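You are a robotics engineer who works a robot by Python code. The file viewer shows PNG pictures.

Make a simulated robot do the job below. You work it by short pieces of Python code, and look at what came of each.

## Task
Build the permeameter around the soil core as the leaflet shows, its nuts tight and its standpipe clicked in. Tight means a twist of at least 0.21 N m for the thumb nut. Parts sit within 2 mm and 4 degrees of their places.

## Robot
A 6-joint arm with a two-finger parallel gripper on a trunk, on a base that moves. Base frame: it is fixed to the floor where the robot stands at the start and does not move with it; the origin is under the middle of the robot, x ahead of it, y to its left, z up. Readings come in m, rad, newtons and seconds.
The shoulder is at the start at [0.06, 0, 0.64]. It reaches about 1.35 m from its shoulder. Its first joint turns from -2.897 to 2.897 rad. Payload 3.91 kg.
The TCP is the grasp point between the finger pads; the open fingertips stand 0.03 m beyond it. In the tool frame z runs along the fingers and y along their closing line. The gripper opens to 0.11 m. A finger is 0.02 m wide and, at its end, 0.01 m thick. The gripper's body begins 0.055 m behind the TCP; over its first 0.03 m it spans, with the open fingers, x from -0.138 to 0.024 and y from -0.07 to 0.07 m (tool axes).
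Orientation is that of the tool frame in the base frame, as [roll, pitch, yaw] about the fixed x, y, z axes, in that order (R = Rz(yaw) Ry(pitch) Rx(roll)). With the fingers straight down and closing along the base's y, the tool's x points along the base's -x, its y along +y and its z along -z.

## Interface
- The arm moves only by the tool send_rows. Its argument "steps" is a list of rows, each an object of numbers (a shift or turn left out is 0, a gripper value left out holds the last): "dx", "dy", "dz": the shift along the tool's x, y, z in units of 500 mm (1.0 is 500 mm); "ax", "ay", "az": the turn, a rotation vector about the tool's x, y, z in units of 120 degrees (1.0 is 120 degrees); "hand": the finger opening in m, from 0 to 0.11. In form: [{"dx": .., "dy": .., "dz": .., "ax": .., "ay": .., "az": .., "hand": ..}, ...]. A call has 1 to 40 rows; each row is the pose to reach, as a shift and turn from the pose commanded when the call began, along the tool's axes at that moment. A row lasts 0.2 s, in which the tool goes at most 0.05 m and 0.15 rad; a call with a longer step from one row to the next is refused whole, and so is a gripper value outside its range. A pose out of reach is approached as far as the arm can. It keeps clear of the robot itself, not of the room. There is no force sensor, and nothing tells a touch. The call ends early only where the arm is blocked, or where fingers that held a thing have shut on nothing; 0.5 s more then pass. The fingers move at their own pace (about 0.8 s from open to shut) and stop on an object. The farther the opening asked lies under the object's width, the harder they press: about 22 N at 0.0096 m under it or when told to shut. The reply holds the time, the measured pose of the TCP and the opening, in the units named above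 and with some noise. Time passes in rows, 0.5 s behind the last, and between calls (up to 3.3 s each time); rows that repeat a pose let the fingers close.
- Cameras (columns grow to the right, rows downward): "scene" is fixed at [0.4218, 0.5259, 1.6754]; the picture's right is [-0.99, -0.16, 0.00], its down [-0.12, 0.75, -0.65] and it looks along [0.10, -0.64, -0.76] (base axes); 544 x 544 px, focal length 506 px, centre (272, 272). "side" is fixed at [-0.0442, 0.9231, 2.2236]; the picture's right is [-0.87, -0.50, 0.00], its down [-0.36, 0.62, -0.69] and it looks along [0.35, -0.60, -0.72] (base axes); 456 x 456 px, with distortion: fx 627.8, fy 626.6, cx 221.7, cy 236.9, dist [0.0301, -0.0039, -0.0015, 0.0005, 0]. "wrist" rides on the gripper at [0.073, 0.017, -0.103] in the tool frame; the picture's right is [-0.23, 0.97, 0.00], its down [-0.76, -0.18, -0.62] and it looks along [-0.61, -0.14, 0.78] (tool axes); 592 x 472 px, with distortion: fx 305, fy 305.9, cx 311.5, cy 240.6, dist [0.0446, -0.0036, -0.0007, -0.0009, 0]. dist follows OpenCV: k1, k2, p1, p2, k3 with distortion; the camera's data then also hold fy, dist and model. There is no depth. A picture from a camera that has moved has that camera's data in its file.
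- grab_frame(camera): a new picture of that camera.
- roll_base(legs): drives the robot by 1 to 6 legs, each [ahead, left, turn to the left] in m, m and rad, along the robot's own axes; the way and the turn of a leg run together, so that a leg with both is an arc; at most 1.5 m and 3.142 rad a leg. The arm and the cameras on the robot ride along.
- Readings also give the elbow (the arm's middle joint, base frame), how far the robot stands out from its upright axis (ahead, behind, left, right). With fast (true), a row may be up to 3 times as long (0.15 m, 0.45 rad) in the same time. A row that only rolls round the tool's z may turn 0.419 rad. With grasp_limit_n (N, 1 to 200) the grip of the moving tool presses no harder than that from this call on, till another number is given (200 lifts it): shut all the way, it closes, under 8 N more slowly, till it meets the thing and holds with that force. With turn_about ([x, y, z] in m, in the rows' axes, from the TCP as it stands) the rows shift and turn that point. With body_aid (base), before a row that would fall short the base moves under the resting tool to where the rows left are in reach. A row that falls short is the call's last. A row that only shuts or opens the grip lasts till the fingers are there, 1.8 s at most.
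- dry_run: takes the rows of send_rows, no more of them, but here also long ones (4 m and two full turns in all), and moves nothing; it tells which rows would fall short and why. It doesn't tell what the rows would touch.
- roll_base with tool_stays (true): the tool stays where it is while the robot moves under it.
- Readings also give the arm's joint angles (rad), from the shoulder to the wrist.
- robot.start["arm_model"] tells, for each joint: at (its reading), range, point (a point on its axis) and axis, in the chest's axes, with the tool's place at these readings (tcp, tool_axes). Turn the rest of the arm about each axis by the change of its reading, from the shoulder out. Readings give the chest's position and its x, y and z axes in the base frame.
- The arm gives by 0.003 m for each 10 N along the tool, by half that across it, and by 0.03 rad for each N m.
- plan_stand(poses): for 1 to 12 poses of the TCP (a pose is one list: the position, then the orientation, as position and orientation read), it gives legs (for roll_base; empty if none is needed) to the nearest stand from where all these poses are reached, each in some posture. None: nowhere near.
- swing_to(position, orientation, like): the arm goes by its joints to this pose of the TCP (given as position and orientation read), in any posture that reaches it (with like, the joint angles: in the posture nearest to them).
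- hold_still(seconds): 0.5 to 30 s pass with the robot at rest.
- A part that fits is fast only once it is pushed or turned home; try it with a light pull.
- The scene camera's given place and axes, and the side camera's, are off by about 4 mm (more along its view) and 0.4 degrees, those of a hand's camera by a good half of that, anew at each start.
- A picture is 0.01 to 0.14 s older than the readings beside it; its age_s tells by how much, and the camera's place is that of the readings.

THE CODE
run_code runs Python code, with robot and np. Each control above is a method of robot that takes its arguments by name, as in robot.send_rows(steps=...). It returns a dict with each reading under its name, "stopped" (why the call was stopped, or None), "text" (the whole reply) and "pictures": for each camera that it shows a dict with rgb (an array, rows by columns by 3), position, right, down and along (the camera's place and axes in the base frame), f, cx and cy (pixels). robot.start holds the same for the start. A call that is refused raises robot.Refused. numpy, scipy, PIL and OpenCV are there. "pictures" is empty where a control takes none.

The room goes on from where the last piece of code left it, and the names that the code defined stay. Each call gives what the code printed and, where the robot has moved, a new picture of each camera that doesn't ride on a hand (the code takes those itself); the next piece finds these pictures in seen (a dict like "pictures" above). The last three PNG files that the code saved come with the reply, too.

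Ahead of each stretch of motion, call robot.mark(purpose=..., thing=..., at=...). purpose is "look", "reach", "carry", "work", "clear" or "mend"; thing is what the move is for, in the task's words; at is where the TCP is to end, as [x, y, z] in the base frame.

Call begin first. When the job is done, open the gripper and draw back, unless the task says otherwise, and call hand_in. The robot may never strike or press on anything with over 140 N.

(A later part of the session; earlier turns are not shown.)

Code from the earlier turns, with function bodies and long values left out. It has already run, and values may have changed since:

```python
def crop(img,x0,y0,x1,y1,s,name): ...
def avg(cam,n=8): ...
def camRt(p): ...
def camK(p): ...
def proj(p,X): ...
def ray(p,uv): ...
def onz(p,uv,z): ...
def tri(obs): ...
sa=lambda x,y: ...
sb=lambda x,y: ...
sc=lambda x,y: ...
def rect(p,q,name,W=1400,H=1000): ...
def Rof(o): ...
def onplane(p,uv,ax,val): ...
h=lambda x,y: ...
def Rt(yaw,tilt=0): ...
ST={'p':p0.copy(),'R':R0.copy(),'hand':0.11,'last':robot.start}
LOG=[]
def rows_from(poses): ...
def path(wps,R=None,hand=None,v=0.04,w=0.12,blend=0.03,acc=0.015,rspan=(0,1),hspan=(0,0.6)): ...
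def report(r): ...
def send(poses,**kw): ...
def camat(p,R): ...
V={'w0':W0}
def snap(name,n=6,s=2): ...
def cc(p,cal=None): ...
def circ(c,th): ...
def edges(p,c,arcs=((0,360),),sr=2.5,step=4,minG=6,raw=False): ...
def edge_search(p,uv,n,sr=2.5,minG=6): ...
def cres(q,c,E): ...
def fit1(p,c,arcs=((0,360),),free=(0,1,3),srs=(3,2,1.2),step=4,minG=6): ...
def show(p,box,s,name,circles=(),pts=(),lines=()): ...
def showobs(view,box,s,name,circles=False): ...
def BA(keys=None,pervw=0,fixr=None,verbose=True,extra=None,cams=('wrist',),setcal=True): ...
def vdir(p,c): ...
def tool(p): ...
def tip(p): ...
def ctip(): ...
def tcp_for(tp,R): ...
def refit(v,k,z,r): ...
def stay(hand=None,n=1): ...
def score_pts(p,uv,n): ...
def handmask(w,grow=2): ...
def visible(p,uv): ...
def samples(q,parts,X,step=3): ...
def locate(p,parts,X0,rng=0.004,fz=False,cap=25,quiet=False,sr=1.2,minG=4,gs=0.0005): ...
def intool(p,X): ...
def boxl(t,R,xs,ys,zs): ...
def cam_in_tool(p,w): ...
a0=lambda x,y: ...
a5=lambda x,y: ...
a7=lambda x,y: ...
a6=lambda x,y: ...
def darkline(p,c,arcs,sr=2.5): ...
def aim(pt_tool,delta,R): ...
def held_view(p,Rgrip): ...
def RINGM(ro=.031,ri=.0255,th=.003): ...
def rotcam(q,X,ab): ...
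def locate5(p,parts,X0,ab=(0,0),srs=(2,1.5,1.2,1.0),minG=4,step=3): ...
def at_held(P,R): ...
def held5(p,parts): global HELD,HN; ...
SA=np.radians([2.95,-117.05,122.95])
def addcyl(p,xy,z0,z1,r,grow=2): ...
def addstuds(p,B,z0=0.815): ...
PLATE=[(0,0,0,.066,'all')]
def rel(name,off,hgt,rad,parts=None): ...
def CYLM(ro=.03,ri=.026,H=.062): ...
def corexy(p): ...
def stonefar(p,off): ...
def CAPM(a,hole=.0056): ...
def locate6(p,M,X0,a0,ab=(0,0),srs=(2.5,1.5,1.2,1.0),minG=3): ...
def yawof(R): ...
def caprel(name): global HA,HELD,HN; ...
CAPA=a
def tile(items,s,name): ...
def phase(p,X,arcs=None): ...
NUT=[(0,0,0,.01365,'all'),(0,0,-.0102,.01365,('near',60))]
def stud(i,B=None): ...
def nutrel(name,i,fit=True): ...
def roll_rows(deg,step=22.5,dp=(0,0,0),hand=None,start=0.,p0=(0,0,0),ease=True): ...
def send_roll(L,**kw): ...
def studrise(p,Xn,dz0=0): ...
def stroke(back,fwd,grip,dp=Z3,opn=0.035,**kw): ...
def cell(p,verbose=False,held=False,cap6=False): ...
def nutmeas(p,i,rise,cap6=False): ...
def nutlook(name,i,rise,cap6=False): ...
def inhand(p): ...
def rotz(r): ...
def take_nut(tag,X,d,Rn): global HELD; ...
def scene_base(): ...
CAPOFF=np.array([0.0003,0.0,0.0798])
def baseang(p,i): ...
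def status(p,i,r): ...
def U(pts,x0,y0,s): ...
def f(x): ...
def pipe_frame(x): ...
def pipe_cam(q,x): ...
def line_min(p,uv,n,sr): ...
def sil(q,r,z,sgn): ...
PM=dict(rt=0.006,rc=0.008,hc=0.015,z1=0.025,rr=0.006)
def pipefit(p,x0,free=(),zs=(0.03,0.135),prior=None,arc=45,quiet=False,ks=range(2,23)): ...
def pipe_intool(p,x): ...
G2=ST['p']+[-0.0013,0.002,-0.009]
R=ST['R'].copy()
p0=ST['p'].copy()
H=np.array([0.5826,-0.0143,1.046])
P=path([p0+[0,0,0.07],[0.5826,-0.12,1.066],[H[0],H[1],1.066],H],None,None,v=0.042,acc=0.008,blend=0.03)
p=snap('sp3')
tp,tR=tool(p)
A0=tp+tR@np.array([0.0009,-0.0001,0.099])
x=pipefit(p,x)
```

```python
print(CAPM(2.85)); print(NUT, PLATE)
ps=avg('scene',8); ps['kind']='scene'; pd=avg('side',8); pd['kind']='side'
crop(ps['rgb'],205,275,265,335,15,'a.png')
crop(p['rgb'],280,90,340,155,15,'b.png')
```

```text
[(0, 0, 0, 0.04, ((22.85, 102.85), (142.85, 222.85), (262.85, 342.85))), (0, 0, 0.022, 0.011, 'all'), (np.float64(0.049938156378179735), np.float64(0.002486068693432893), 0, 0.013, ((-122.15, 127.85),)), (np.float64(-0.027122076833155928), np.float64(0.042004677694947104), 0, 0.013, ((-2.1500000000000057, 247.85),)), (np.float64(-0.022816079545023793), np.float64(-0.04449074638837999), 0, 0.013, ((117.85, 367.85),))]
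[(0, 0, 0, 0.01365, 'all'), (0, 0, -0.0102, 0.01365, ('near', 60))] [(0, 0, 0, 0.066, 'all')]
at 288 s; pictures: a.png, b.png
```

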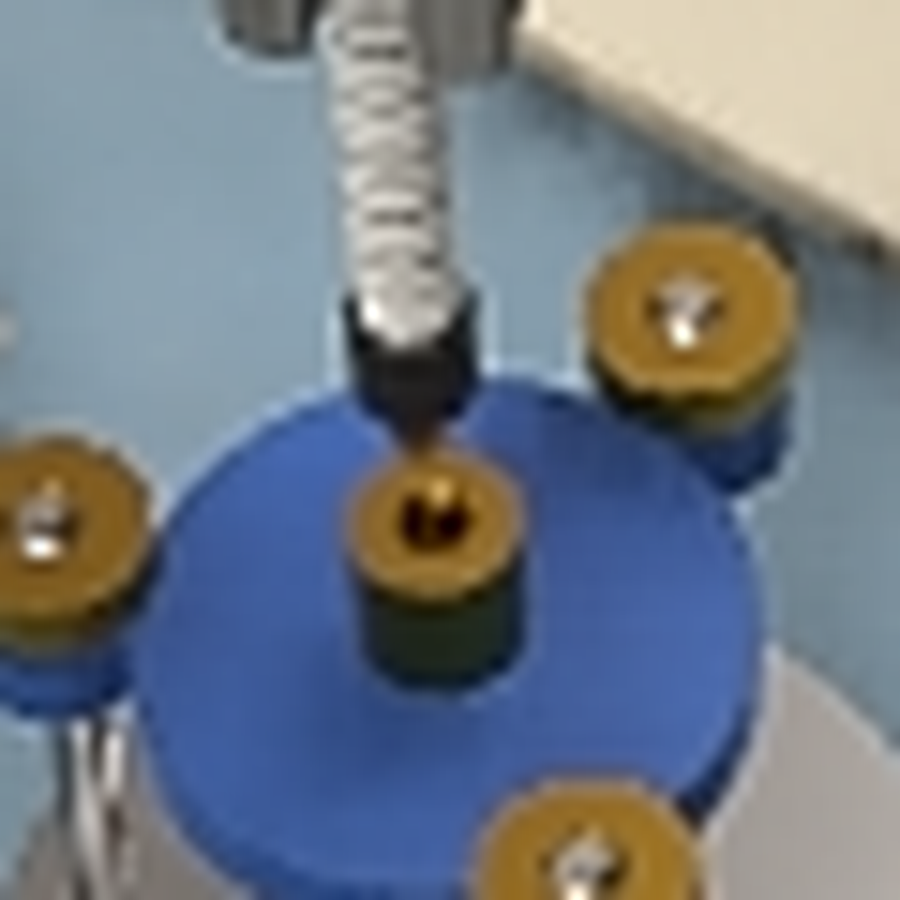

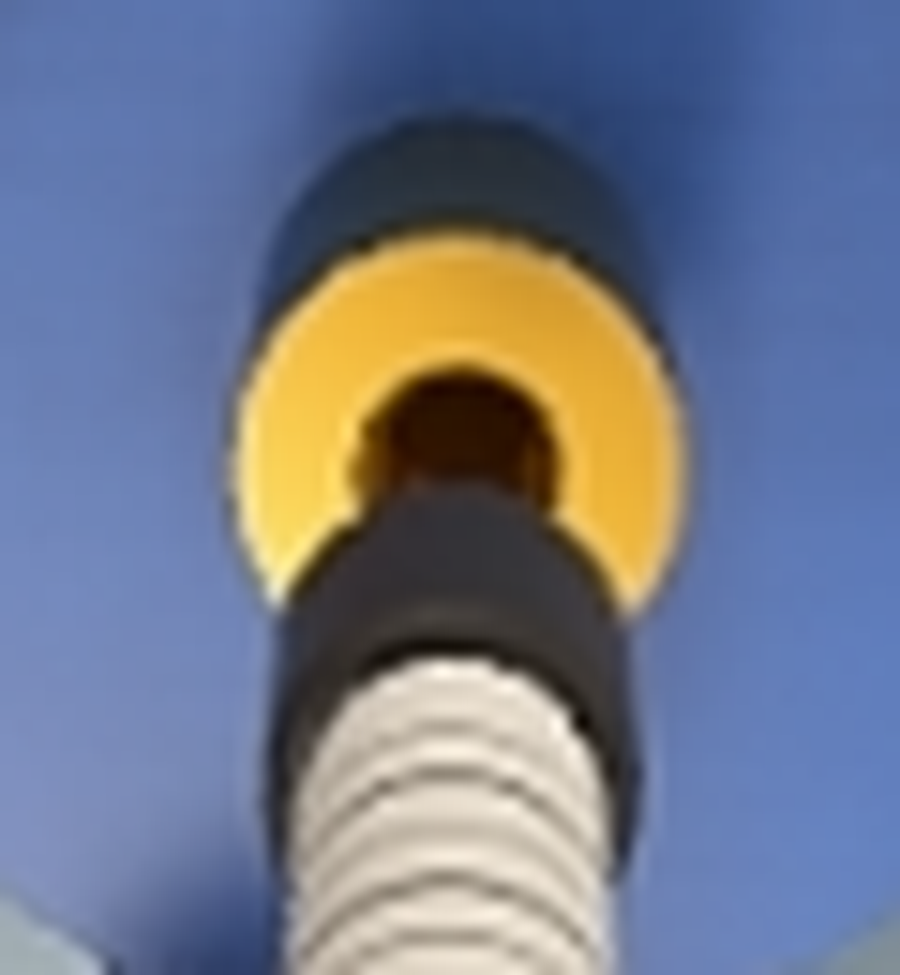

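```python
def bosslook(p,zt=0.099,ks=range(2,22)):
    tp,tR=tool(p); A0=tp+tR@np.array([0.0009,-0.0001,zt])
    x=pipefit(p,list(A0)+[0,0],quiet=True,ks=ks); x=pipefit(p,x,ks=ks); pipe_intool(p,x)
    Xc=np.array([0.5835,-0.0138,0.895])
    for it in range(2):
        p['mask']=handmask(p['w']); addcyl(p,x[:2],x[2],x[2]+0.1,0.0085); addcyl(p,x[:2],max(x[2]-0.016,Xc[2]+.022),x[2],0.0045)
        for i in range(3): addcyl(p,stud(i,Xc-CAPOFF),Xc[2]+.004,Xc[2]+.014,.0145)
        p['dbg']=[]
        Xc=locate(p,CAPM(CAPA)[:2],Xc,rng=0.003 if it==0 else 0,fz=True,quiet=it==0)
    p['mask']=handmask(p['w']); addcyl(p,x[:2],x[2],x[2]+0.1,0.0085); addcyl(p,x[:2],max(x[2]-0.016,Xc[2]+.022),x[2],0.0045)
    NM=[(.05*np.cos(a),.05*np.sin(a),0.014,0.01365,'all') for a in SA]
    Xn=locate(p,NM,Xc,rng=0.001,fz=True)
    z=(Xc[2]+Xn[2])/2+0.022
    Xb=locate(p,[(0,0,0,0.011,'all')],[Xc[0],Xc[1],z],rng=0.001)
    A,Rp=pipe_frame(x); at=A+Rp[:,2]*(Xb[2]-A[2])
    print('  == boss',np.round(Xb,4),'axis off boss mm',np.round((at-Xb)[:2]*1e3,2),'collar over boss mm %.2f'%((A[2]-Xb[2])*1e3))
    return x,Xb
x,Xb=bosslook(p)
C=[(x[0],x[1],x[2]+dz,r_) for dz,r_ in((0,.008),(.016,.008),(-.014,.004))]+[(Xb[0],Xb[1],Xb[2],r_) for r_ in(.011,.0053)]
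show(p,(280,90,340,155),15,'b.png',circles=C); show(ps,(215,285,255,325),22,'a.png',circles=C)
```

```text
pipe collar bottom [ 0.5837 -0.0123  0.9475] tilt deg [0.03 0.13] {} [(170, 0.0, 0.15), (22, 0.0, 0.27), (19, 0.1, 0.14), (51, -0.1, 0.51), (11, -0.19, 0.41)]
  in tool: collar bottom mm [ 0.87 -0.05 99.16]  100 mm up [ 0.9   0.07 -0.84]
  located [ 0.5836 -0.0138  0.8943] score 22.3 [(70, 0.0, 0.34), (74, -0.0, 0.11)]
  located [ 0.5834 -0.0136  0.8943] score 24.9 [(119, -0.11, 0.41), (15, -0.6, 0.2), (119, -0.09, 0.3)]
  located [ 0.5835 -0.0138  0.9163] score 25.0 [(74, 0.0, 0.11)]
  == boss [ 0.5835 -0.0138  0.9163] axis off boss mm [0.12 1.52] collar over boss mm 31.21
at 288 s; pictures: b.png, a.png
```

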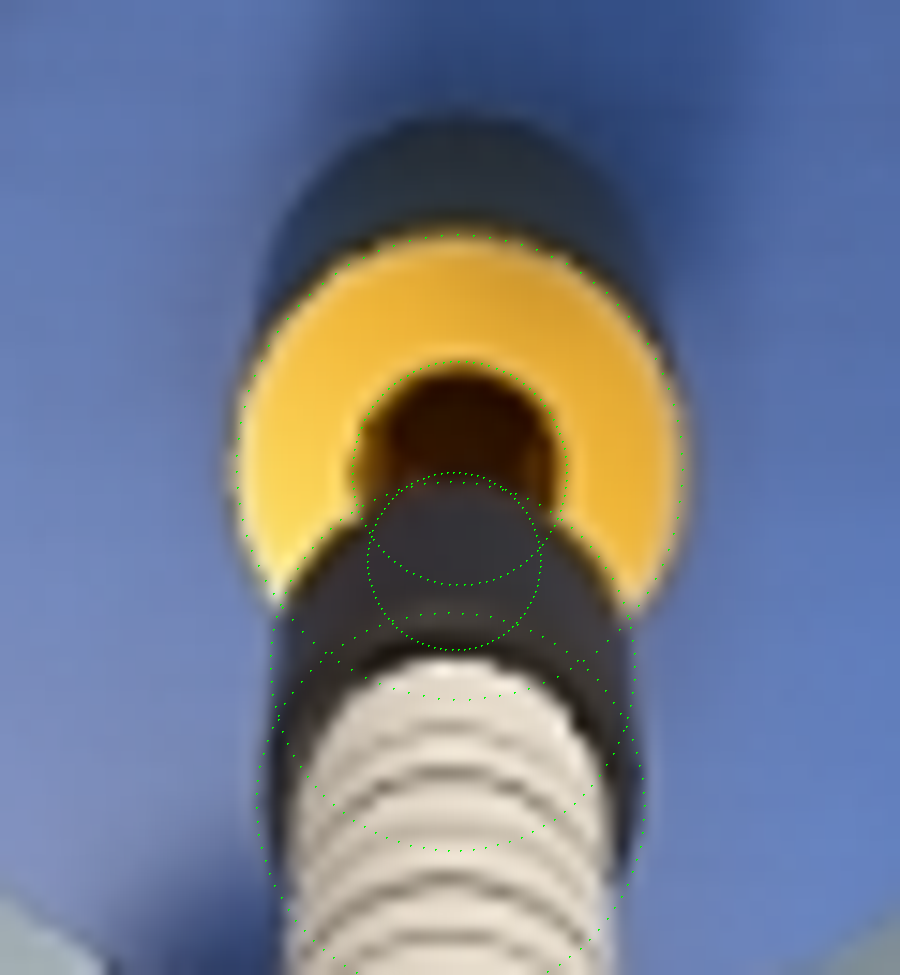

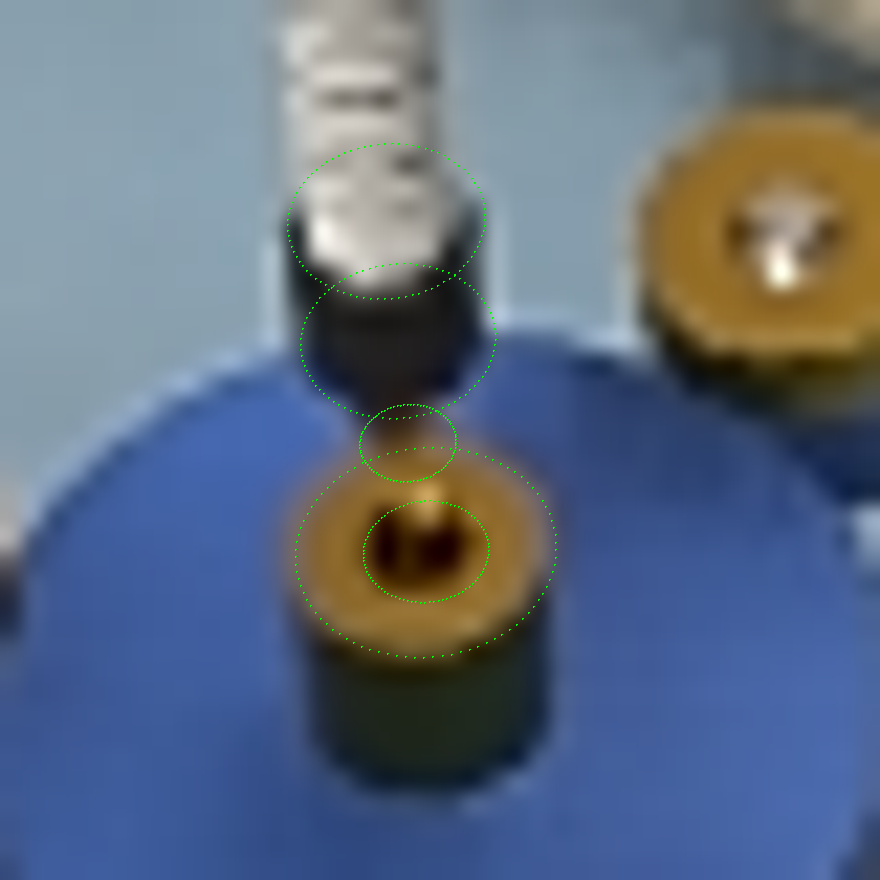

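```python
p0=ST['p'].copy(); R=ST['R'].copy()
r=send([(p0+[0,-0.0008,-0.005],R,None),(p0+[0,-0.0012,-0.010],R,None),(p0+[0,-0.0012,-0.013],R,None)])
p=snap('sp4'); x,Xb=bosslook(p)
ps=avg('scene',8); ps['kind']='scene'
crop(ps['rgb'],215,285,255,325,22,'a.png'); crop(p['rgb'],280,90,340,155,15,'b.png')
```

```text
t 288.8 stopped None pos [ 0.5844 -0.017   1.0348] meas-cmd mm [ 1.8 -1.5  1.8] rot mrad [ 0.   1.6 -5.8] w 0.0109 q [0.031, -0.122, 0.0, 1.765, 0.0, 1.497, 1.545]
sp4 tool by cam [ 0.585  -0.0169  1.0328] vs meas mm [ 0.57  0.13 -2.04] mrad [ 0.7 -0.6  2.7]
  pipe collar bottom [ 0.5848 -0.0159  0.9336] tilt deg [0.02 0.13] {} [(169, 0.0, 0.14), (21, -0.01, 0.18), (19, 0.09, 0.15), (50, -0.1, 0.53), (11, -0.1, 0.41)]
  in tool: collar bottom mm [ 0.89 -0.06 99.12]  100 mm up [ 0.92  0.07 -0.88]
  located [ 0.5835 -0.0135  0.8941] score 21.8 [(73, 0.01, 0.36), (75, -0.01, 0.21)]
  located [ 0.5834 -0.0133  0.894 ] score 24.8 [(120, -0.1, 0.38), (17, -0.5, 0.19), (120, -0.1, 0.33)]
  located [ 0.5835 -0.0135  0.9161] score 24.2 [(76, -0.0, 0.21)]
  == boss [ 0.5835 -0.0135  0.9161] axis off boss mm [ 1.24 -2.43] collar over boss mm 17.57
at 289 s; pictures: scene, side, w.png, a.png, b.png
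```

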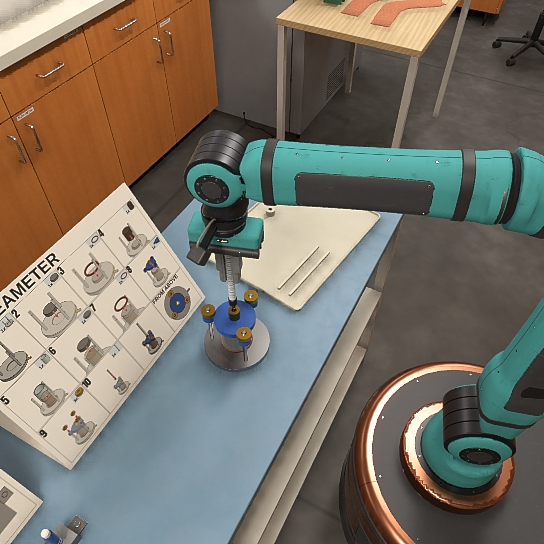

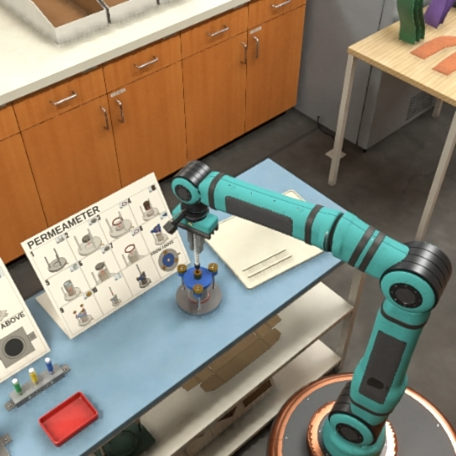

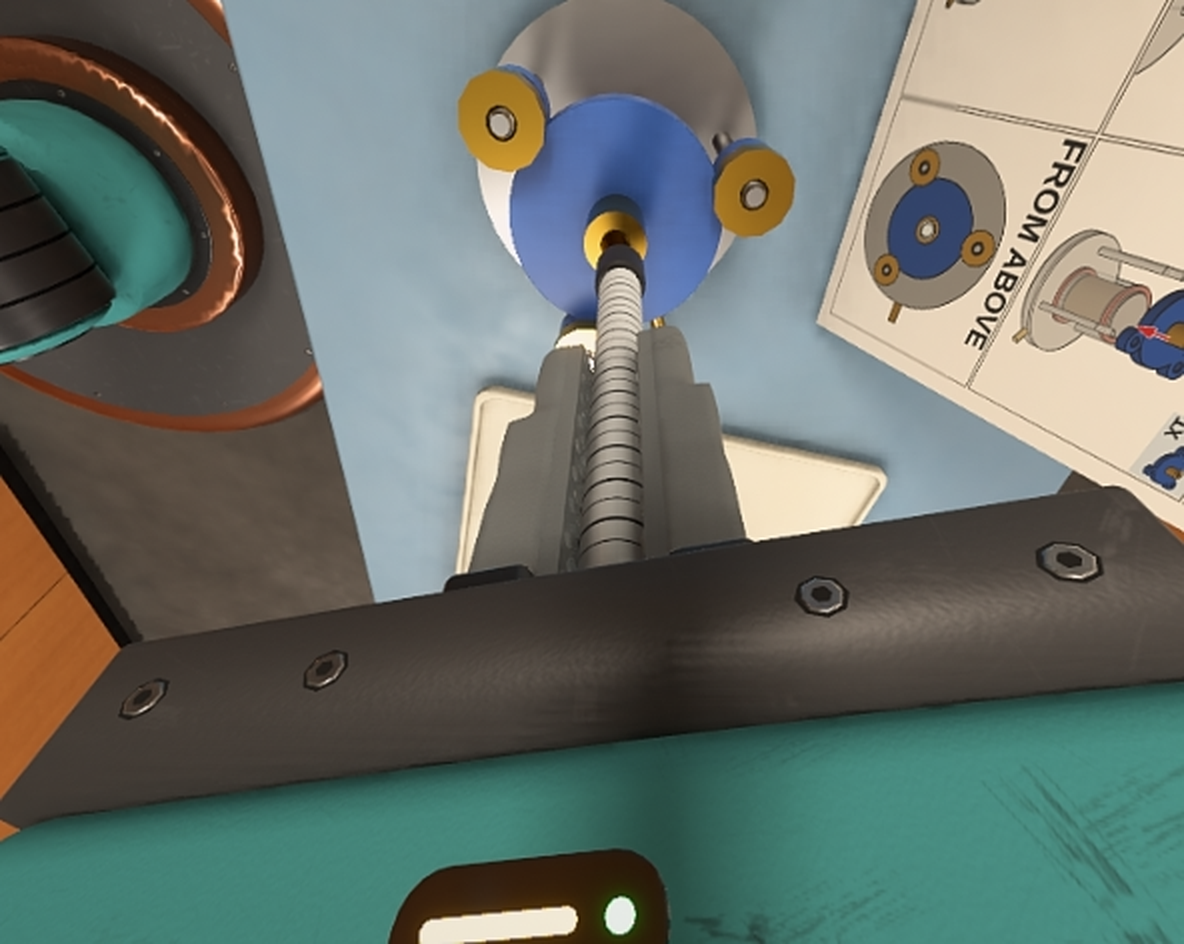

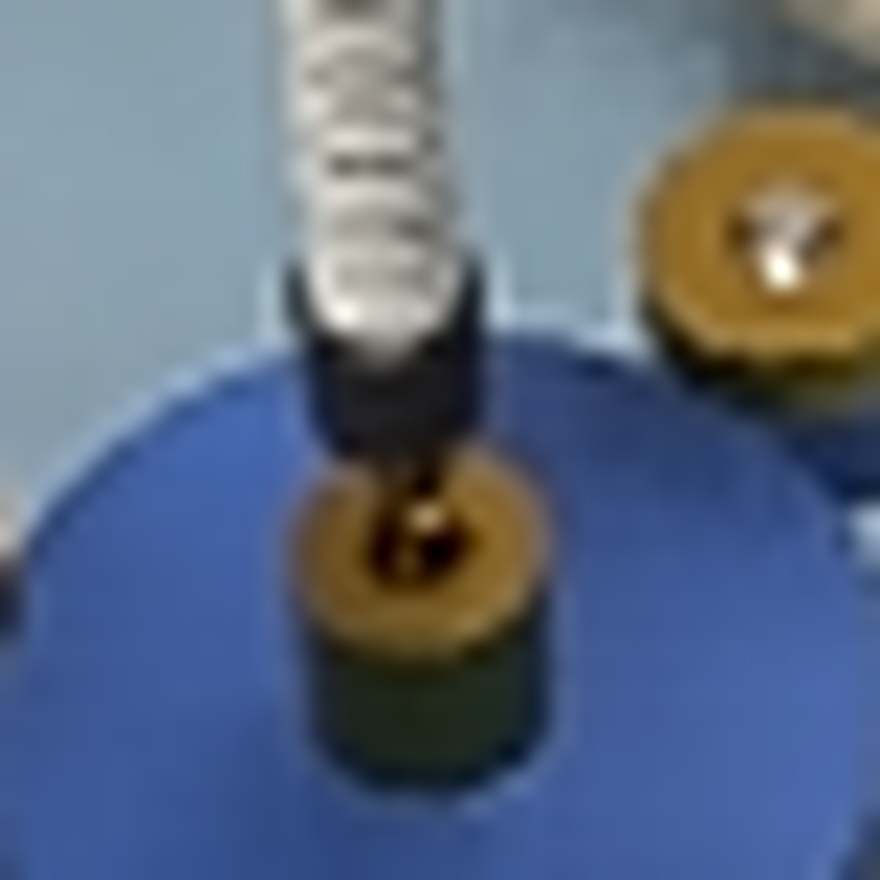

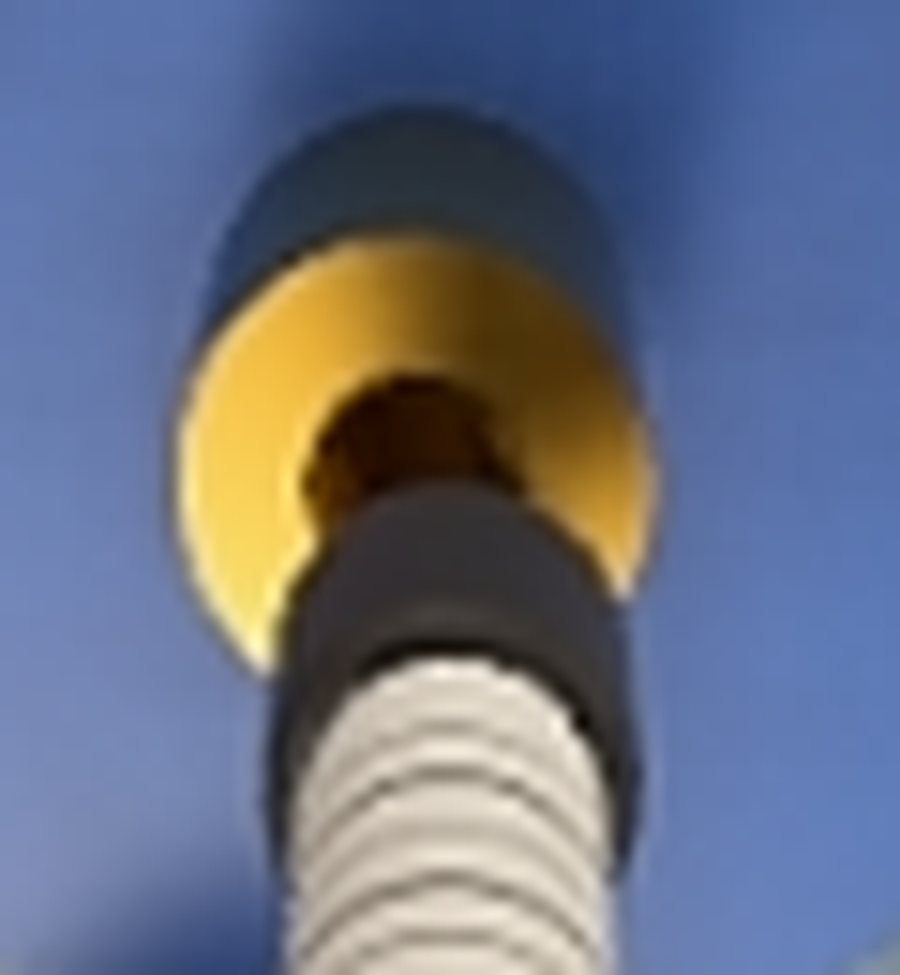

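```python
rows=[]
for (pp,RR,rr) in LOG:
    ks=[k for k in V if V[k].get('kind','wrist')=='wrist' and V[k].get('t') is not None and abs(V[k]['t']-rr['time_s'])<0.06]
    if ks: rows.append((rr['time_s'],ks[0],pp,tool(V[ks[0]])[0],yawof(RR),rr['joint angles'],rr['width']))
def pol(P): d=P[:2]-[0.0615,0.0005]; return np.array([np.linalg.norm(d),np.arctan2(d[1],d[0]),P[2]])
for a,b in zip(rows[:-1],rows[1:]):
    dc=pol(b[2])-pol(a[2]); da=pol(b[3])-pol(a[3]); rad=pol(b[2])[0]; k=np.array([1,rad,1])*1e3
    if np.linalg.norm((dc*k)[:2])<6 and abs(a[4]-b[4])<5:
        print('%6.1f %-5s cmd step'%(b[0],b[1]),np.round(dc*k,1),'act',np.round(da*k,1),'err before',np.round((pol(a[3])-pol(a[2]))*k,1),'after',np.round((pol(b[3])-pol(b[2]))*k,1),'w',a[6],b[6])
```

```text
at 289 s; pictures: none, as the robot has not moved
```

```python
print([(k,V[k].get('t')) for k in list(V)[-6:]], [l[2]['time_s'] for l in LOG[-6:]])
rows=[]
for j,(pp,RR,rr) in enumerate(LOG):
    t1=LOG[j+1][2]['time_s'] if j+1<len(LOG) else 1e9
    ks=[k for k in V if V[k].get('kind','wrist')=='wrist' and V[k].get('t') is not None and rr['time_s']-0.01<=V[k]['t']<t1-0.01]
    if ks: rows.append((rr['time_s'],ks[0],pp,tool(V[ks[0]])[0],yawof(RR),rr['joint angles'],rr['width']))
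print(len(rows)); print(V['sp4'].keys())
```

```text
[('n3t6', None), ('n3t7', None), ('sp1', None), ('sp2', None), ('sp3', None), ('sp4', None)] [275.7, 277.2, 282.0, 283.2, 287.8, 288.8]
0
dict_keys(['position', 'right', 'down', 'along', 'f', 'cx', 'cy', 'fy', 'dist', 'model', 'age_s', 'rgb', 't', 'tcp', 'ori', 'cmd', 'meas', 'w', 'tool', 'gs', 'spl', 'Ep', 'mask', 'dbg', 'g', 'Es'])
at 289 s; pictures: none, as the robot has not moved
```

```python
rows=[(0,k,V[k]['cmd'][0],V[k]['tool'][0],yawof(V[k]['cmd'][1]),None,V[k]['w']) for k in V if 'cmd' in V[k] and 'tool' in V[k]]
for a,b in zip(rows[:-1],rows[1:]):
    dc=pol(b[2])-pol(a[2]); da=pol(b[3])-pol(a[3]); rad=pol(b[2])[0]; k=np.array([1,rad,1])*1e3
    if np.linalg.norm((dc*k)[:2])<6 and abs(a[4]-b[4])<5:
        print('%-5s cmd'%(b[1]),np.round(dc*k,1),'act',np.round(da*k,1),'err',np.round((pol(a[3])-pol(a[2]))*k,1),'->',np.round((pol(b[3])-pol(b[2]))*k,1),'w',a[6],b[6])
```

```text
w3    cmd [  4.    2.6 -44.9] act [  3.    5.2 -37.4] err [-0.1 -1.7  0.1] -> [-1.   1.   7.6] w 0.07 0.0697
w5    cmd [ -0.5  -0.8 -18.5] act [ -0.9  -1.4 -18.2] err [ 1.1 -0.4  0.8] -> [ 0.7 -1.   1.1] w 0.0699 0.0487
w7    cmd [   0.3   -1.8 -105.8] act [   5.    -2.1 -106.7] err [-2.7  0.3  1.3] -> [1.9 0.  0.4] w 0.0487 0.0487
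w8    cmd [-4.1  0.8 -4.9] act [-4.9  0.2 -3.2] err [1.9 0.  0.4] -> [ 1.1 -0.5  2.1] w 0.0487 0.0487
w9    cmd [-0.8 -0.5 -1.5] act [-0.5 -0.1  0.3] err [ 1.1 -0.5  2.1] -> [ 1.4 -0.1  3.9] w 0.0487 0.0517
wa    cmd [  1.   0. 108.] act [  0.4   1.8 103.5] err [ 1.4 -0.1  3.9] -> [ 0.8  1.6 -0.6] w 0.0517 0.0744
wc    cmd [  1.   -1.8 -28.7] act [  1.9  -3.1 -27.7] err [-0.3  0.9  0.9] -> [ 0.6 -0.3  1.9] w 0.0744 0.0744
wd    cmd [-1.3  1.   0. ] act [-1.1  0.7 -1.4] err [ 0.6 -0.3  1.9] -> [ 0.8 -0.6  0.5] w 0.0744 0.0614
we    cmd [0. 0. 0.] act [0. 0. 0.] err [ 0.8 -0.6  0.5] -> [ 0.8 -0.6  0.5] w 0.0614 0.0614
wg    cmd [ -1.5  -1.1 -99.8] act [ -2.3  -1.5 -98.6] err [ 0.3  0.1 -0.1] -> [-0.6 -0.3  1.1] w 0.0613 0.0613
wh    cmd [ 1.3  0.8 -4.5] act [ 1.4  0.4 -5.7] err [-0.6 -0.3  1.1] -> [-0.4 -0.8 -0.2] w 0.0613 0.0613
wi    cmd [ 0.  -0.6 -5.3] act [-1.1 -1.6 -5.3] err [-0.4 -0.8 -0.2] -> [-1.5 -1.8 -0.2] w 0.0613 0.0613
wj    cmd [  0.   0. 113.] act [  2.8   1.8 113.1] err [-1.5 -1.8 -0.2] -> [ 1.3 -0.  -0.1] w 0.0613 0.0723
wl    cmd [ -1.   -0.6 -58.2] act [ -2.4   1.6 -60.3] err [ 1.9 -0.3  1.6] -> [ 0.5  1.9 -0.5] w 0.0723 0.0723
wm    cmd [ 0.9 -0.6  0. ] act [-0.3  0.8  0.9] err [ 0.5  1.9 -0.5] -> [-0.6  3.4  0.4] w 0.0723 0.0496
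wo    cmd [ -1.2  -1.4 -95. ] act [ -0.8  -1.3 -95.9] err [1.1 1.6 1.4] -> [1.4 1.8 0.6] w 0.0496 0.0496
wp    cmd [ 0.1  0.1 -4.5] act [-0.3 -1.2 -3.4] err [1.4 1.8 0.6] -> [1.  0.5 1.7] w 0.0496 0.0496
wq    cmd [ 0.  0. 83.] act [-1.2 -0.6 81.6] err [1.  0.5 1.7] -> [-0.1 -0.1  0.3] w 0.0496 0.0817
ws    cmd [  0.6  -0.4 -49. ] act [  2.2   0.8 -48.7] err [-0.5 -0.5  0.4] -> [1.2 0.6 0.6] w 0.0817 0.0817
wt    cmd [0. 0. 0.] act [-0.1 -0.3 -0.4] err [1.2 0.6 0.6] -> [1.1 0.4 0.3] w 0.0817 0.0586
wv    cmd [ -0.3  -0.4 -48.4] act [ -0.6  -0.2 -47.7] err [0.4 1.6 0.3] -> [0.1 1.8 0.9] w 0.0586 0.0586
ww    cmd [ 1.2  0.7 -3. ] act [ 2.8  1.  -3.2] err [0.1 1.8 0.9] -> [1.8 2.1 0.8] w 0.0586 0.0586
wx    cmd [-0.3 -0.3 -7. ] act [ 0.2 -1.4 -7.4] err [1.8 2.1 0.8] -> [2.3 1.  0.4] w 0.0586 0.0586
wy    cmd [ -0.    0.3 -41.3] act [ -0.6  -0.7 -40.5] err [2.3 1.  0.4] -> [1.8 0.  1.2] w 0.0586 0.0586
wz    cmd [-0.2  1.  -7.8] act [-0.8  1.5 -8.4] err [1.8 0.  1.2] -> [1.1 0.6 0.6] w 0.0586 0.0586
x1    cmd [-0.2 -0.2 75. ] act [-0.6  1.6 76.5] err [1.1 0.6 0.6] -> [0.8 2.4 2.1] w 0.0586 0.0675
x3    cmd [ -0.4   0.7 -20.4] act [ -0.1   0.2 -18.2] err [1.  0.1 0.3] -> [ 1.4 -0.4  2.5] w 0.0704 0.0704
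x4    cmd [ 0.5  0.3 -1.8] act [-1.  -1.3 -3.7] err [ 1.4 -0.4  2.5] -> [-0.1 -2.   0.6] w 0.0704 0.0485
x6    cmd [ -0.2  -0.4 -43.7] act [ -0.3  -3.2 -47.3] err [0.7 2.7 3.4] -> [ 0.6 -0.1 -0.2] w 0.0484 0.0484
x7    cmd [-0.   0.6 -5.2] act [ 0.7  1.3 -4.5] err [ 0.6 -0.1 -0.2] -> [1.3 0.6 0.5] w 0.0484 0.0484
x8    cmd [-0.   0.2 48.6] act [ 0.5  0.2 47. ] err [1.3 0.6 0.5] -> [ 1.8  0.6 -1.1] w 0.0484 0.0743
y2    cmd [ -0.2   0.6 -19. ] act [ -1.6  -0.4 -21.1] err [1.2 0.  2.3] -> [-0.3 -1.   0.3] w 0.0743 0.0614
y4    cmd [  0.6  -0.7 -40. ] act [ -0.5  -3.1 -42.9] err [1.5 2.4 1.6] -> [ 0.4  0.  -1.3] w 0.0614 0.0614
y5    cmd [-0.4 -0.1 -6.6] act [ 0.9 -0.4 -3.9] err [ 0.4  0.  -1.3] -> [ 1.6 -0.3  1.4] w 0.0614 0.0614
y6    cmd [-0.2  0.1 53. ] act [-1.8  2.  53.8] err [ 1.6 -0.3  1.4] -> [0.1 1.6 2.2] w 0.0614 0.0703
z2    cmd [ -0.4   0.4 -41.2] act [ -2.1   1.8 -39. ] err [ 2.1 -1.3 -1.2] -> [0.3 0.2 0.9] w 0.0501 0.0501
z3    cmd [0. 0. 0.] act [ 0.3 -0.1 -1. ] err [0.3 0.2 0.9] -> [ 0.7  0.1 -0.1] w 0.0501 0.0212
z5    cmd [ -0.7   0.7 -16.5] act [ -0.3   2.4 -17.4] err [1.  0.1 1.2] -> [1.5 1.8 0.2] w 0.0213 0.0213
z6    cmd [ 0.5 -0.3 -8. ] act [-1.4 -2.7 -8.7] err [1.5 1.8 0.2] -> [-0.5 -0.7 -0.5] w 0.0213 0.0213
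z7    cmd [  0.4   0.2 -16.4] act [ -0.7   1.2 -16.2] err [-0.5 -0.7 -0.5] -> [-1.5  0.3 -0.3] w 0.0213 0.0213
z8    cmd [ 0.5 -0.1 -7.2] act [ 3.  -0.8 -5.5] err [-1.5  0.3 -0.3] -> [ 1.  -0.4  1.4] w 0.0213 0.0213
z9    cmd [ 0.  0. 45.] act [-1.2 -1.5 42.6] err [ 1.  -0.4  1.4] -> [-0.2 -1.9 -1. ] w 0.0213 0.0484
n2    cmd [ -0.2   1.1 -23.1] act [ -1.    0.6 -22.7] err [ 1.8 -0.7  0.1] -> [ 1.1 -1.1  0.4] w 0.0484 0.0402
n3    cmd [0.7 0.3 0. ] act [-0.9 -0.9  0.9] err [ 1.1 -1.1  0.4] -> [-0.5 -2.3  1.3] w 0.0402 0.026
n5    cmd [ 1.3  1.3 -3.2] act [ 2.   1.8 -2.6] err [-1.  -1.7 -0.9] -> [-0.3 -1.2 -0.3] w 0.0263 0.0263
n6    cmd [-0.   0.6 -7.5] act [ 0.2  1.2 -6.6] err [-0.3 -1.2 -0.3] -> [-0.  -0.6  0.6] w 0.0263 0.0256
n7    cmd [-0.  -0.3 -5. ] act [ 1.6 -1.2 -5.1] err [-0.  -0.6  0.6] -> [ 1.6 -1.4  0.5] w 0.0256 0.0256
n8    cmd [ 0.  0. -6.] act [-1.2  0.6 -2.2] err [ 1.6 -1.4  0.5] -> [ 0.4 -0.8  4.3] w 0.0256 0.0258
nb    cmd [0. 0. 0.] act [ 0.4 -0.3 -1.9] err [-0.6 -0.6  2. ] -> [-0.3 -0.9  0.1] w 0.0253 0.0255
nc    cmd [0. 0. 0.] act [ 1.2 -0.3  1.2] err [-0.3 -0.9  0.1] -> [ 0.9 -1.3  1.3] w 0.0255 0.0254
m2a   cmd [  0.4  -0.5 -24.3] act [  0.9  -0.2 -23.6] err [-0.2  0.8  1.1] -> [0.3 1.1 1.8] w 0.0405 0.0405
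m2b   cmd [-0.5 -0.5 -0. ] act [-0.1 -1.3 -1.2] err [0.3 1.1 1.8] -> [0.7 0.3 0.6] w 0.0405 0.0255
m4    cmd [  0.5   0.1 -19. ] act [  0.2   0.5 -16.8] err [ 0.3 -1.2 -0.4] -> [ 0.  -0.7  1.8] w 0.0254 0.0255
m60   cmd [ 0.  0. -1.] act [-1.5  0.6 -2.6] err [ 1.6 -0.9  0.3] -> [ 0.1 -0.3 -1.2] w 0.0254 0.0257
m61   cmd [ 0.  0. -1.] act [ 1.5  0.3 -0.1] err [ 0.1 -0.3 -1.2] -> [ 1.6  0.  -0.4] w 0.0257 0.0254
m62   cmd [0. 0. 0.] act [-0.1  0.2  3.3] err [ 1.6  0.  -0.4] -> [1.5 0.2 3. ] w 0.0254 0.0254
k2a   cmd [  1.2   1.1 -23.7] act [  2.4   2.5 -23.2] err [ 0.3 -2.5  0.4] -> [ 1.5 -1.   0.9] w 0.0405 0.0405
k2b   cmd [-0.7 -0.4  0.5] act [0.1 0.9 0.7] err [ 1.5 -1.   0.9] -> [2.3 0.3 1.1] w 0.0405 0.0255
k4    cmd [  0.6  -0.5 -20.4] act [  1.2  -1.  -16.5] err [ 0.2  1.2 -0.2] -> [0.8 0.8 3.7] w 0.0255 0.0257
k60   cmd [0. 0. 0.] act [-0.5  1.4 -1.9] err [ 1.5 -0.4  2.1] -> [1.  1.  0.2] w 0.0255 0.0256
k61   cmd [ 0.  0. -1.] act [-0.7 -0.3 -1.4] err [1.  1.  0.2] -> [ 0.3  0.7 -0.3] w 0.0256 0.0255
k62   cmd [ 0.  0. -1.] act [ 0.2  0.3 -0.4] err [ 0.3  0.7 -0.3] -> [0.5 1.  0.3] w 0.0255 0.0255
sp2   cmd [-2.3  0.8 -9. ] act [-2.5 -0.6 -8.1] err [2.1 1.5 0.8] -> [1.9 0.1 1.7] w 0.0405 0.011
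sp4   cmd [  0.   -1.2 -13. ] act [  1.2  -3.6 -13.9] err [1.3 1.1 0.7] -> [ 2.4 -1.3 -0.2] w 0.0109 0.0109
at 289 s; pictures: none, as the robot has not moved
```

```python
p0=ST['p'].copy(); R=ST['R'].copy()
r=send([(p0+[-0.0007,0.002,-0.0015],R,None)])
p=snap('sp5'); x,Xb=bosslook(p)
ps=avg('scene',8); ps['kind']='scene'
crop(ps['rgb'],215,285,255,325,16,'a.png'); crop(p['rgb'],280,90,340,155,10,'w.png')
```

```text
t 289.3 stopped None pos [ 0.5836 -0.0136  1.0333] meas-cmd mm [ 1.7 -0.1  1.8] rot mrad [-2.   1.6 -3.8] w 0.0109 q [0.026, -0.126, 0.0, 1.77, -0.002, 1.496, 1.55]
sp5 tool by cam [ 0.5843 -0.0138  1.0318] vs meas mm [ 0.74 -0.23 -1.48] mrad [ 3.1 -1.1  1. ]
  pipe collar bottom [ 0.5843 -0.0128  0.9328] tilt deg [0.02 0.08] {} [(167, 0.0, 0.13), (22, 0.0, 0.23), (19, 0.1, 0.13), (49, -0.1, 0.55), (11, -0.19, 0.35)]
  in tool: collar bottom mm [ 0.88 -0.02 99.07]  100 mm up [ 0.96  0.07 -0.93]
  located [ 0.5845 -0.0131  0.8944] score 21.4 [(70, -0.0, 0.34), (67, 0.0, 0.15)]
  located [ 0.5845 -0.0128  0.8946] score 24.8 [(119, -0.2, 0.37), (3, -0.5, 0.05), (120, -0.05, 0.35)]
  located [ 0.5845 -0.0131  0.9165] score 23.4 [(67, -0.0, 0.13)]
  == boss [ 0.5845 -0.0131  0.9165] axis off boss mm [-0.22  0.25] collar over boss mm 16.30
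at 289 s; pictures: scene, side, a.png, w.png
```

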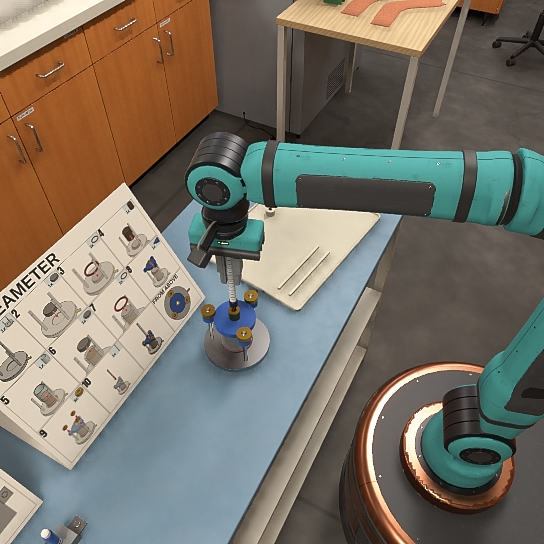

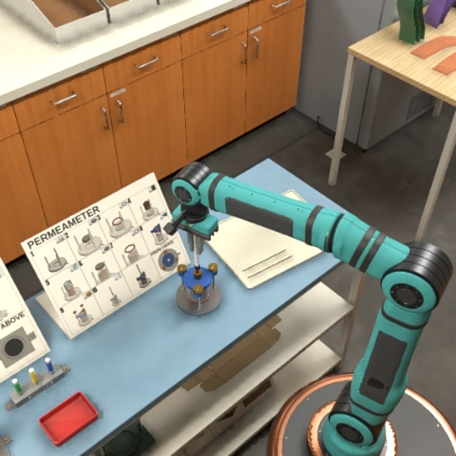

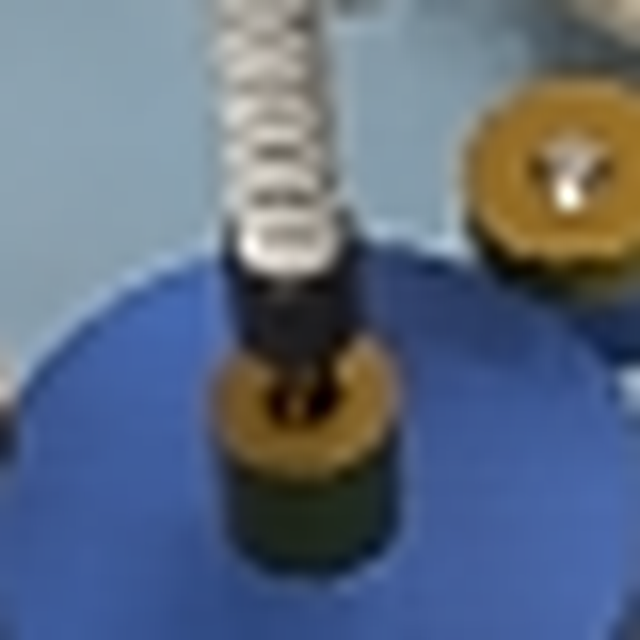

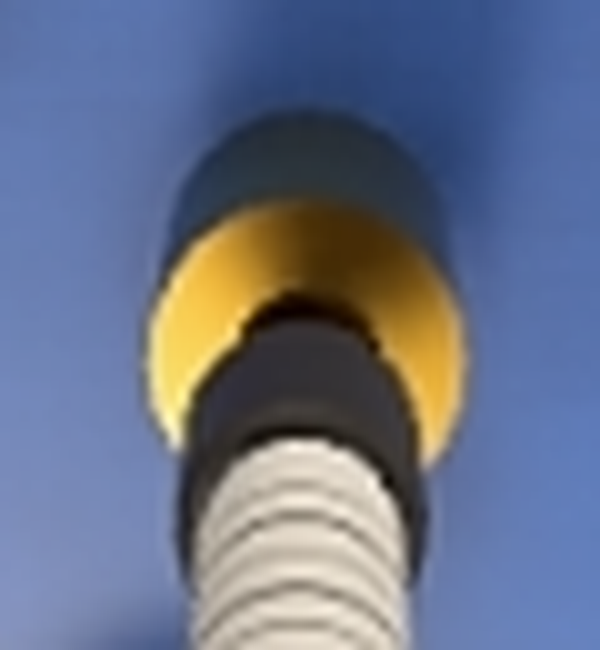

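```python
p0=ST['p'].copy(); R=ST['R'].copy()
r=send([(p0+[0.0003,-0.0002,-0.004],R,None),(p0+[0.0005,-0.0004,-0.008],R,None)])
p=snap('sp6'); x,Xb=bosslook(p)
ps=avg('scene',8); ps['kind']='scene'
crop(ps['rgb'],215,285,255,325,16,'a.png'); crop(p['rgb'],280,90,340,155,10,'w.png')
```

```text
t 290.0 stopped None pos [ 0.5842 -0.0144  1.0262] meas-cmd mm [ 1.8 -0.5  2.7] rot mrad [ 0.   3.6 -5.8] w 0.0109 q [0.026, -0.122, 0.0, 1.782, 0.0, 1.484, 1.55]
sp6 tool by cam [ 0.5849 -0.0143  1.0246] vs meas mm [ 0.72  0.15 -1.58] mrad [ 1.8 -0.4  2.3]
  pipe collar bottom [ 0.5846 -0.0132  0.9254] tilt deg [0.1  0.22] {} [(167, 0.0, 0.13), (22, -0.1, 0.2), (19, 0.1, 0.14), (50, -0.14, 0.48), (11, -0.19, 0.33)]
  in tool: collar bottom mm [ 0.86 -0.01 99.22]  100 mm up [ 0.86  0.05 -0.78]
  located [ 0.5841 -0.0133  0.8952] score 21.0 [(67, 0.01, 0.35), (63, 0.1, 0.26)]
  located [ 0.584  -0.0132  0.895 ] score 24.7 [(119, -0.1, 0.38), (120, -0.1, 0.37)]
  located [ 0.5841 -0.0133  0.9171] score 23.6 [(63, 0.0, 0.25)]
  == boss [ 0.5841 -0.0133  0.9171] axis off boss mm [0.5  0.14] collar over boss mm 8.26
at 290 s; pictures: scene, side, a.png, w.png
```

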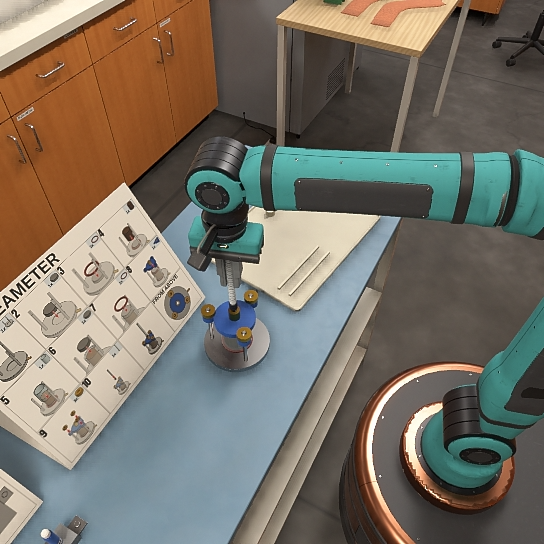

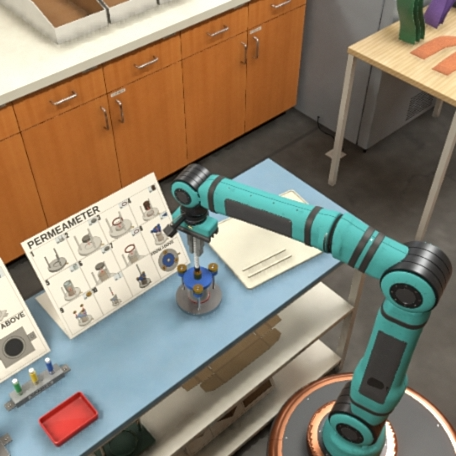

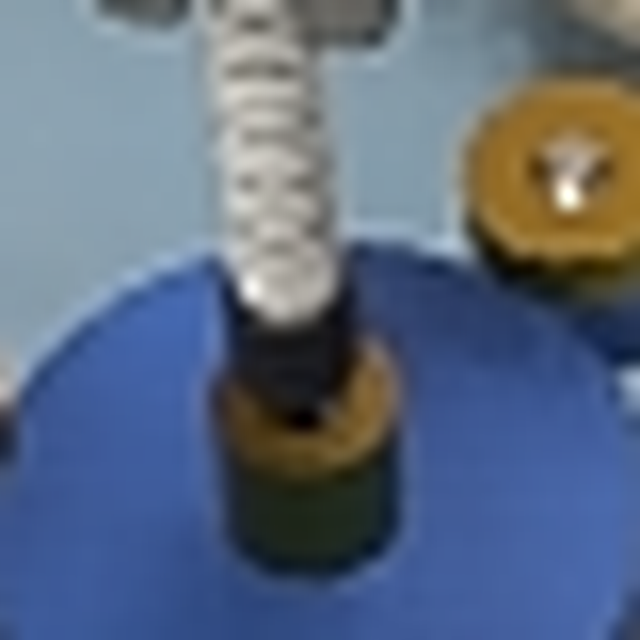

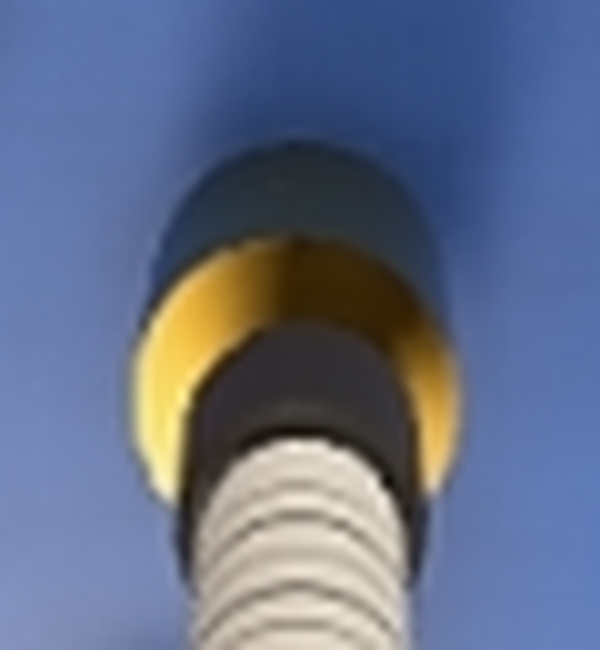

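```python
p0=ST['p'].copy(); R=ST['R'].copy()
robot.mark(purpose='work',thing='standpipe',at=[float(p0[0]),float(p0[1]),float(p0[2]-0.0083)])
r=send([(p0+[0,0,-d],R,None) for d in (0.004,0.008,0.011,0.014,0.016)])
p=snap('sp7'); x,Xb=bosslook(p); print('give mm',(tool(p)[0][2]-ST['p'][2])*1e3)
ps=avg('scene',8); ps['kind']='scene'
crop(ps['rgb'],215,285,255,325,16,'a.png'); crop(p['rgb'],280,90,340,155,10,'w.png')
```

```text
t 291.2 stopped None pos [ 0.5841 -0.014   1.0184] meas-cmd mm [ 1.7 -0.1 10.9] rot mrad [-1.  -0.6 -5.8] w 0.0109 q [0.026, -0.124, 0.0, 1.796, 0.0, 1.466, 1.548]
sp7 tool by cam [ 0.5823 -0.0138  1.0184] vs meas mm [-1.84  0.24 -0.  ] mrad [ 0.1 -3.6  3.5]
  pipe collar bottom [ 0.5826 -0.013   0.9191] tilt deg [-0.05 -0.19] {} [(168, -0.0, 0.15), (22, -0.05, 0.12), (19, 0.1, 0.13), (49, -0.1, 0.43), (11, -0.1, 0.33)]
  in tool: collar bottom mm [ 0.85 -0.03 99.25]  100 mm up [ 0.84  0.06 -0.75]
  located [ 0.5825 -0.0134  0.8951] score 21.1 [(67, -0.01, 0.38), (67, -0.1, 0.22)]
  located [ 0.5825 -0.013   0.8956] score 24.7 [(119, -0.2, 0.4), (120, -0.09, 0.35)]
  located [ 0.5825 -0.0133  0.9173] score 24.6 [(67, 0.01, 0.2)]
  == boss [ 0.5825 -0.0133  0.9173] axis off boss mm [0.13 0.31] collar over boss mm 1.81
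give mm 10.897966266775416
at 291 s; pictures: scene, side, a.png, w.png
```

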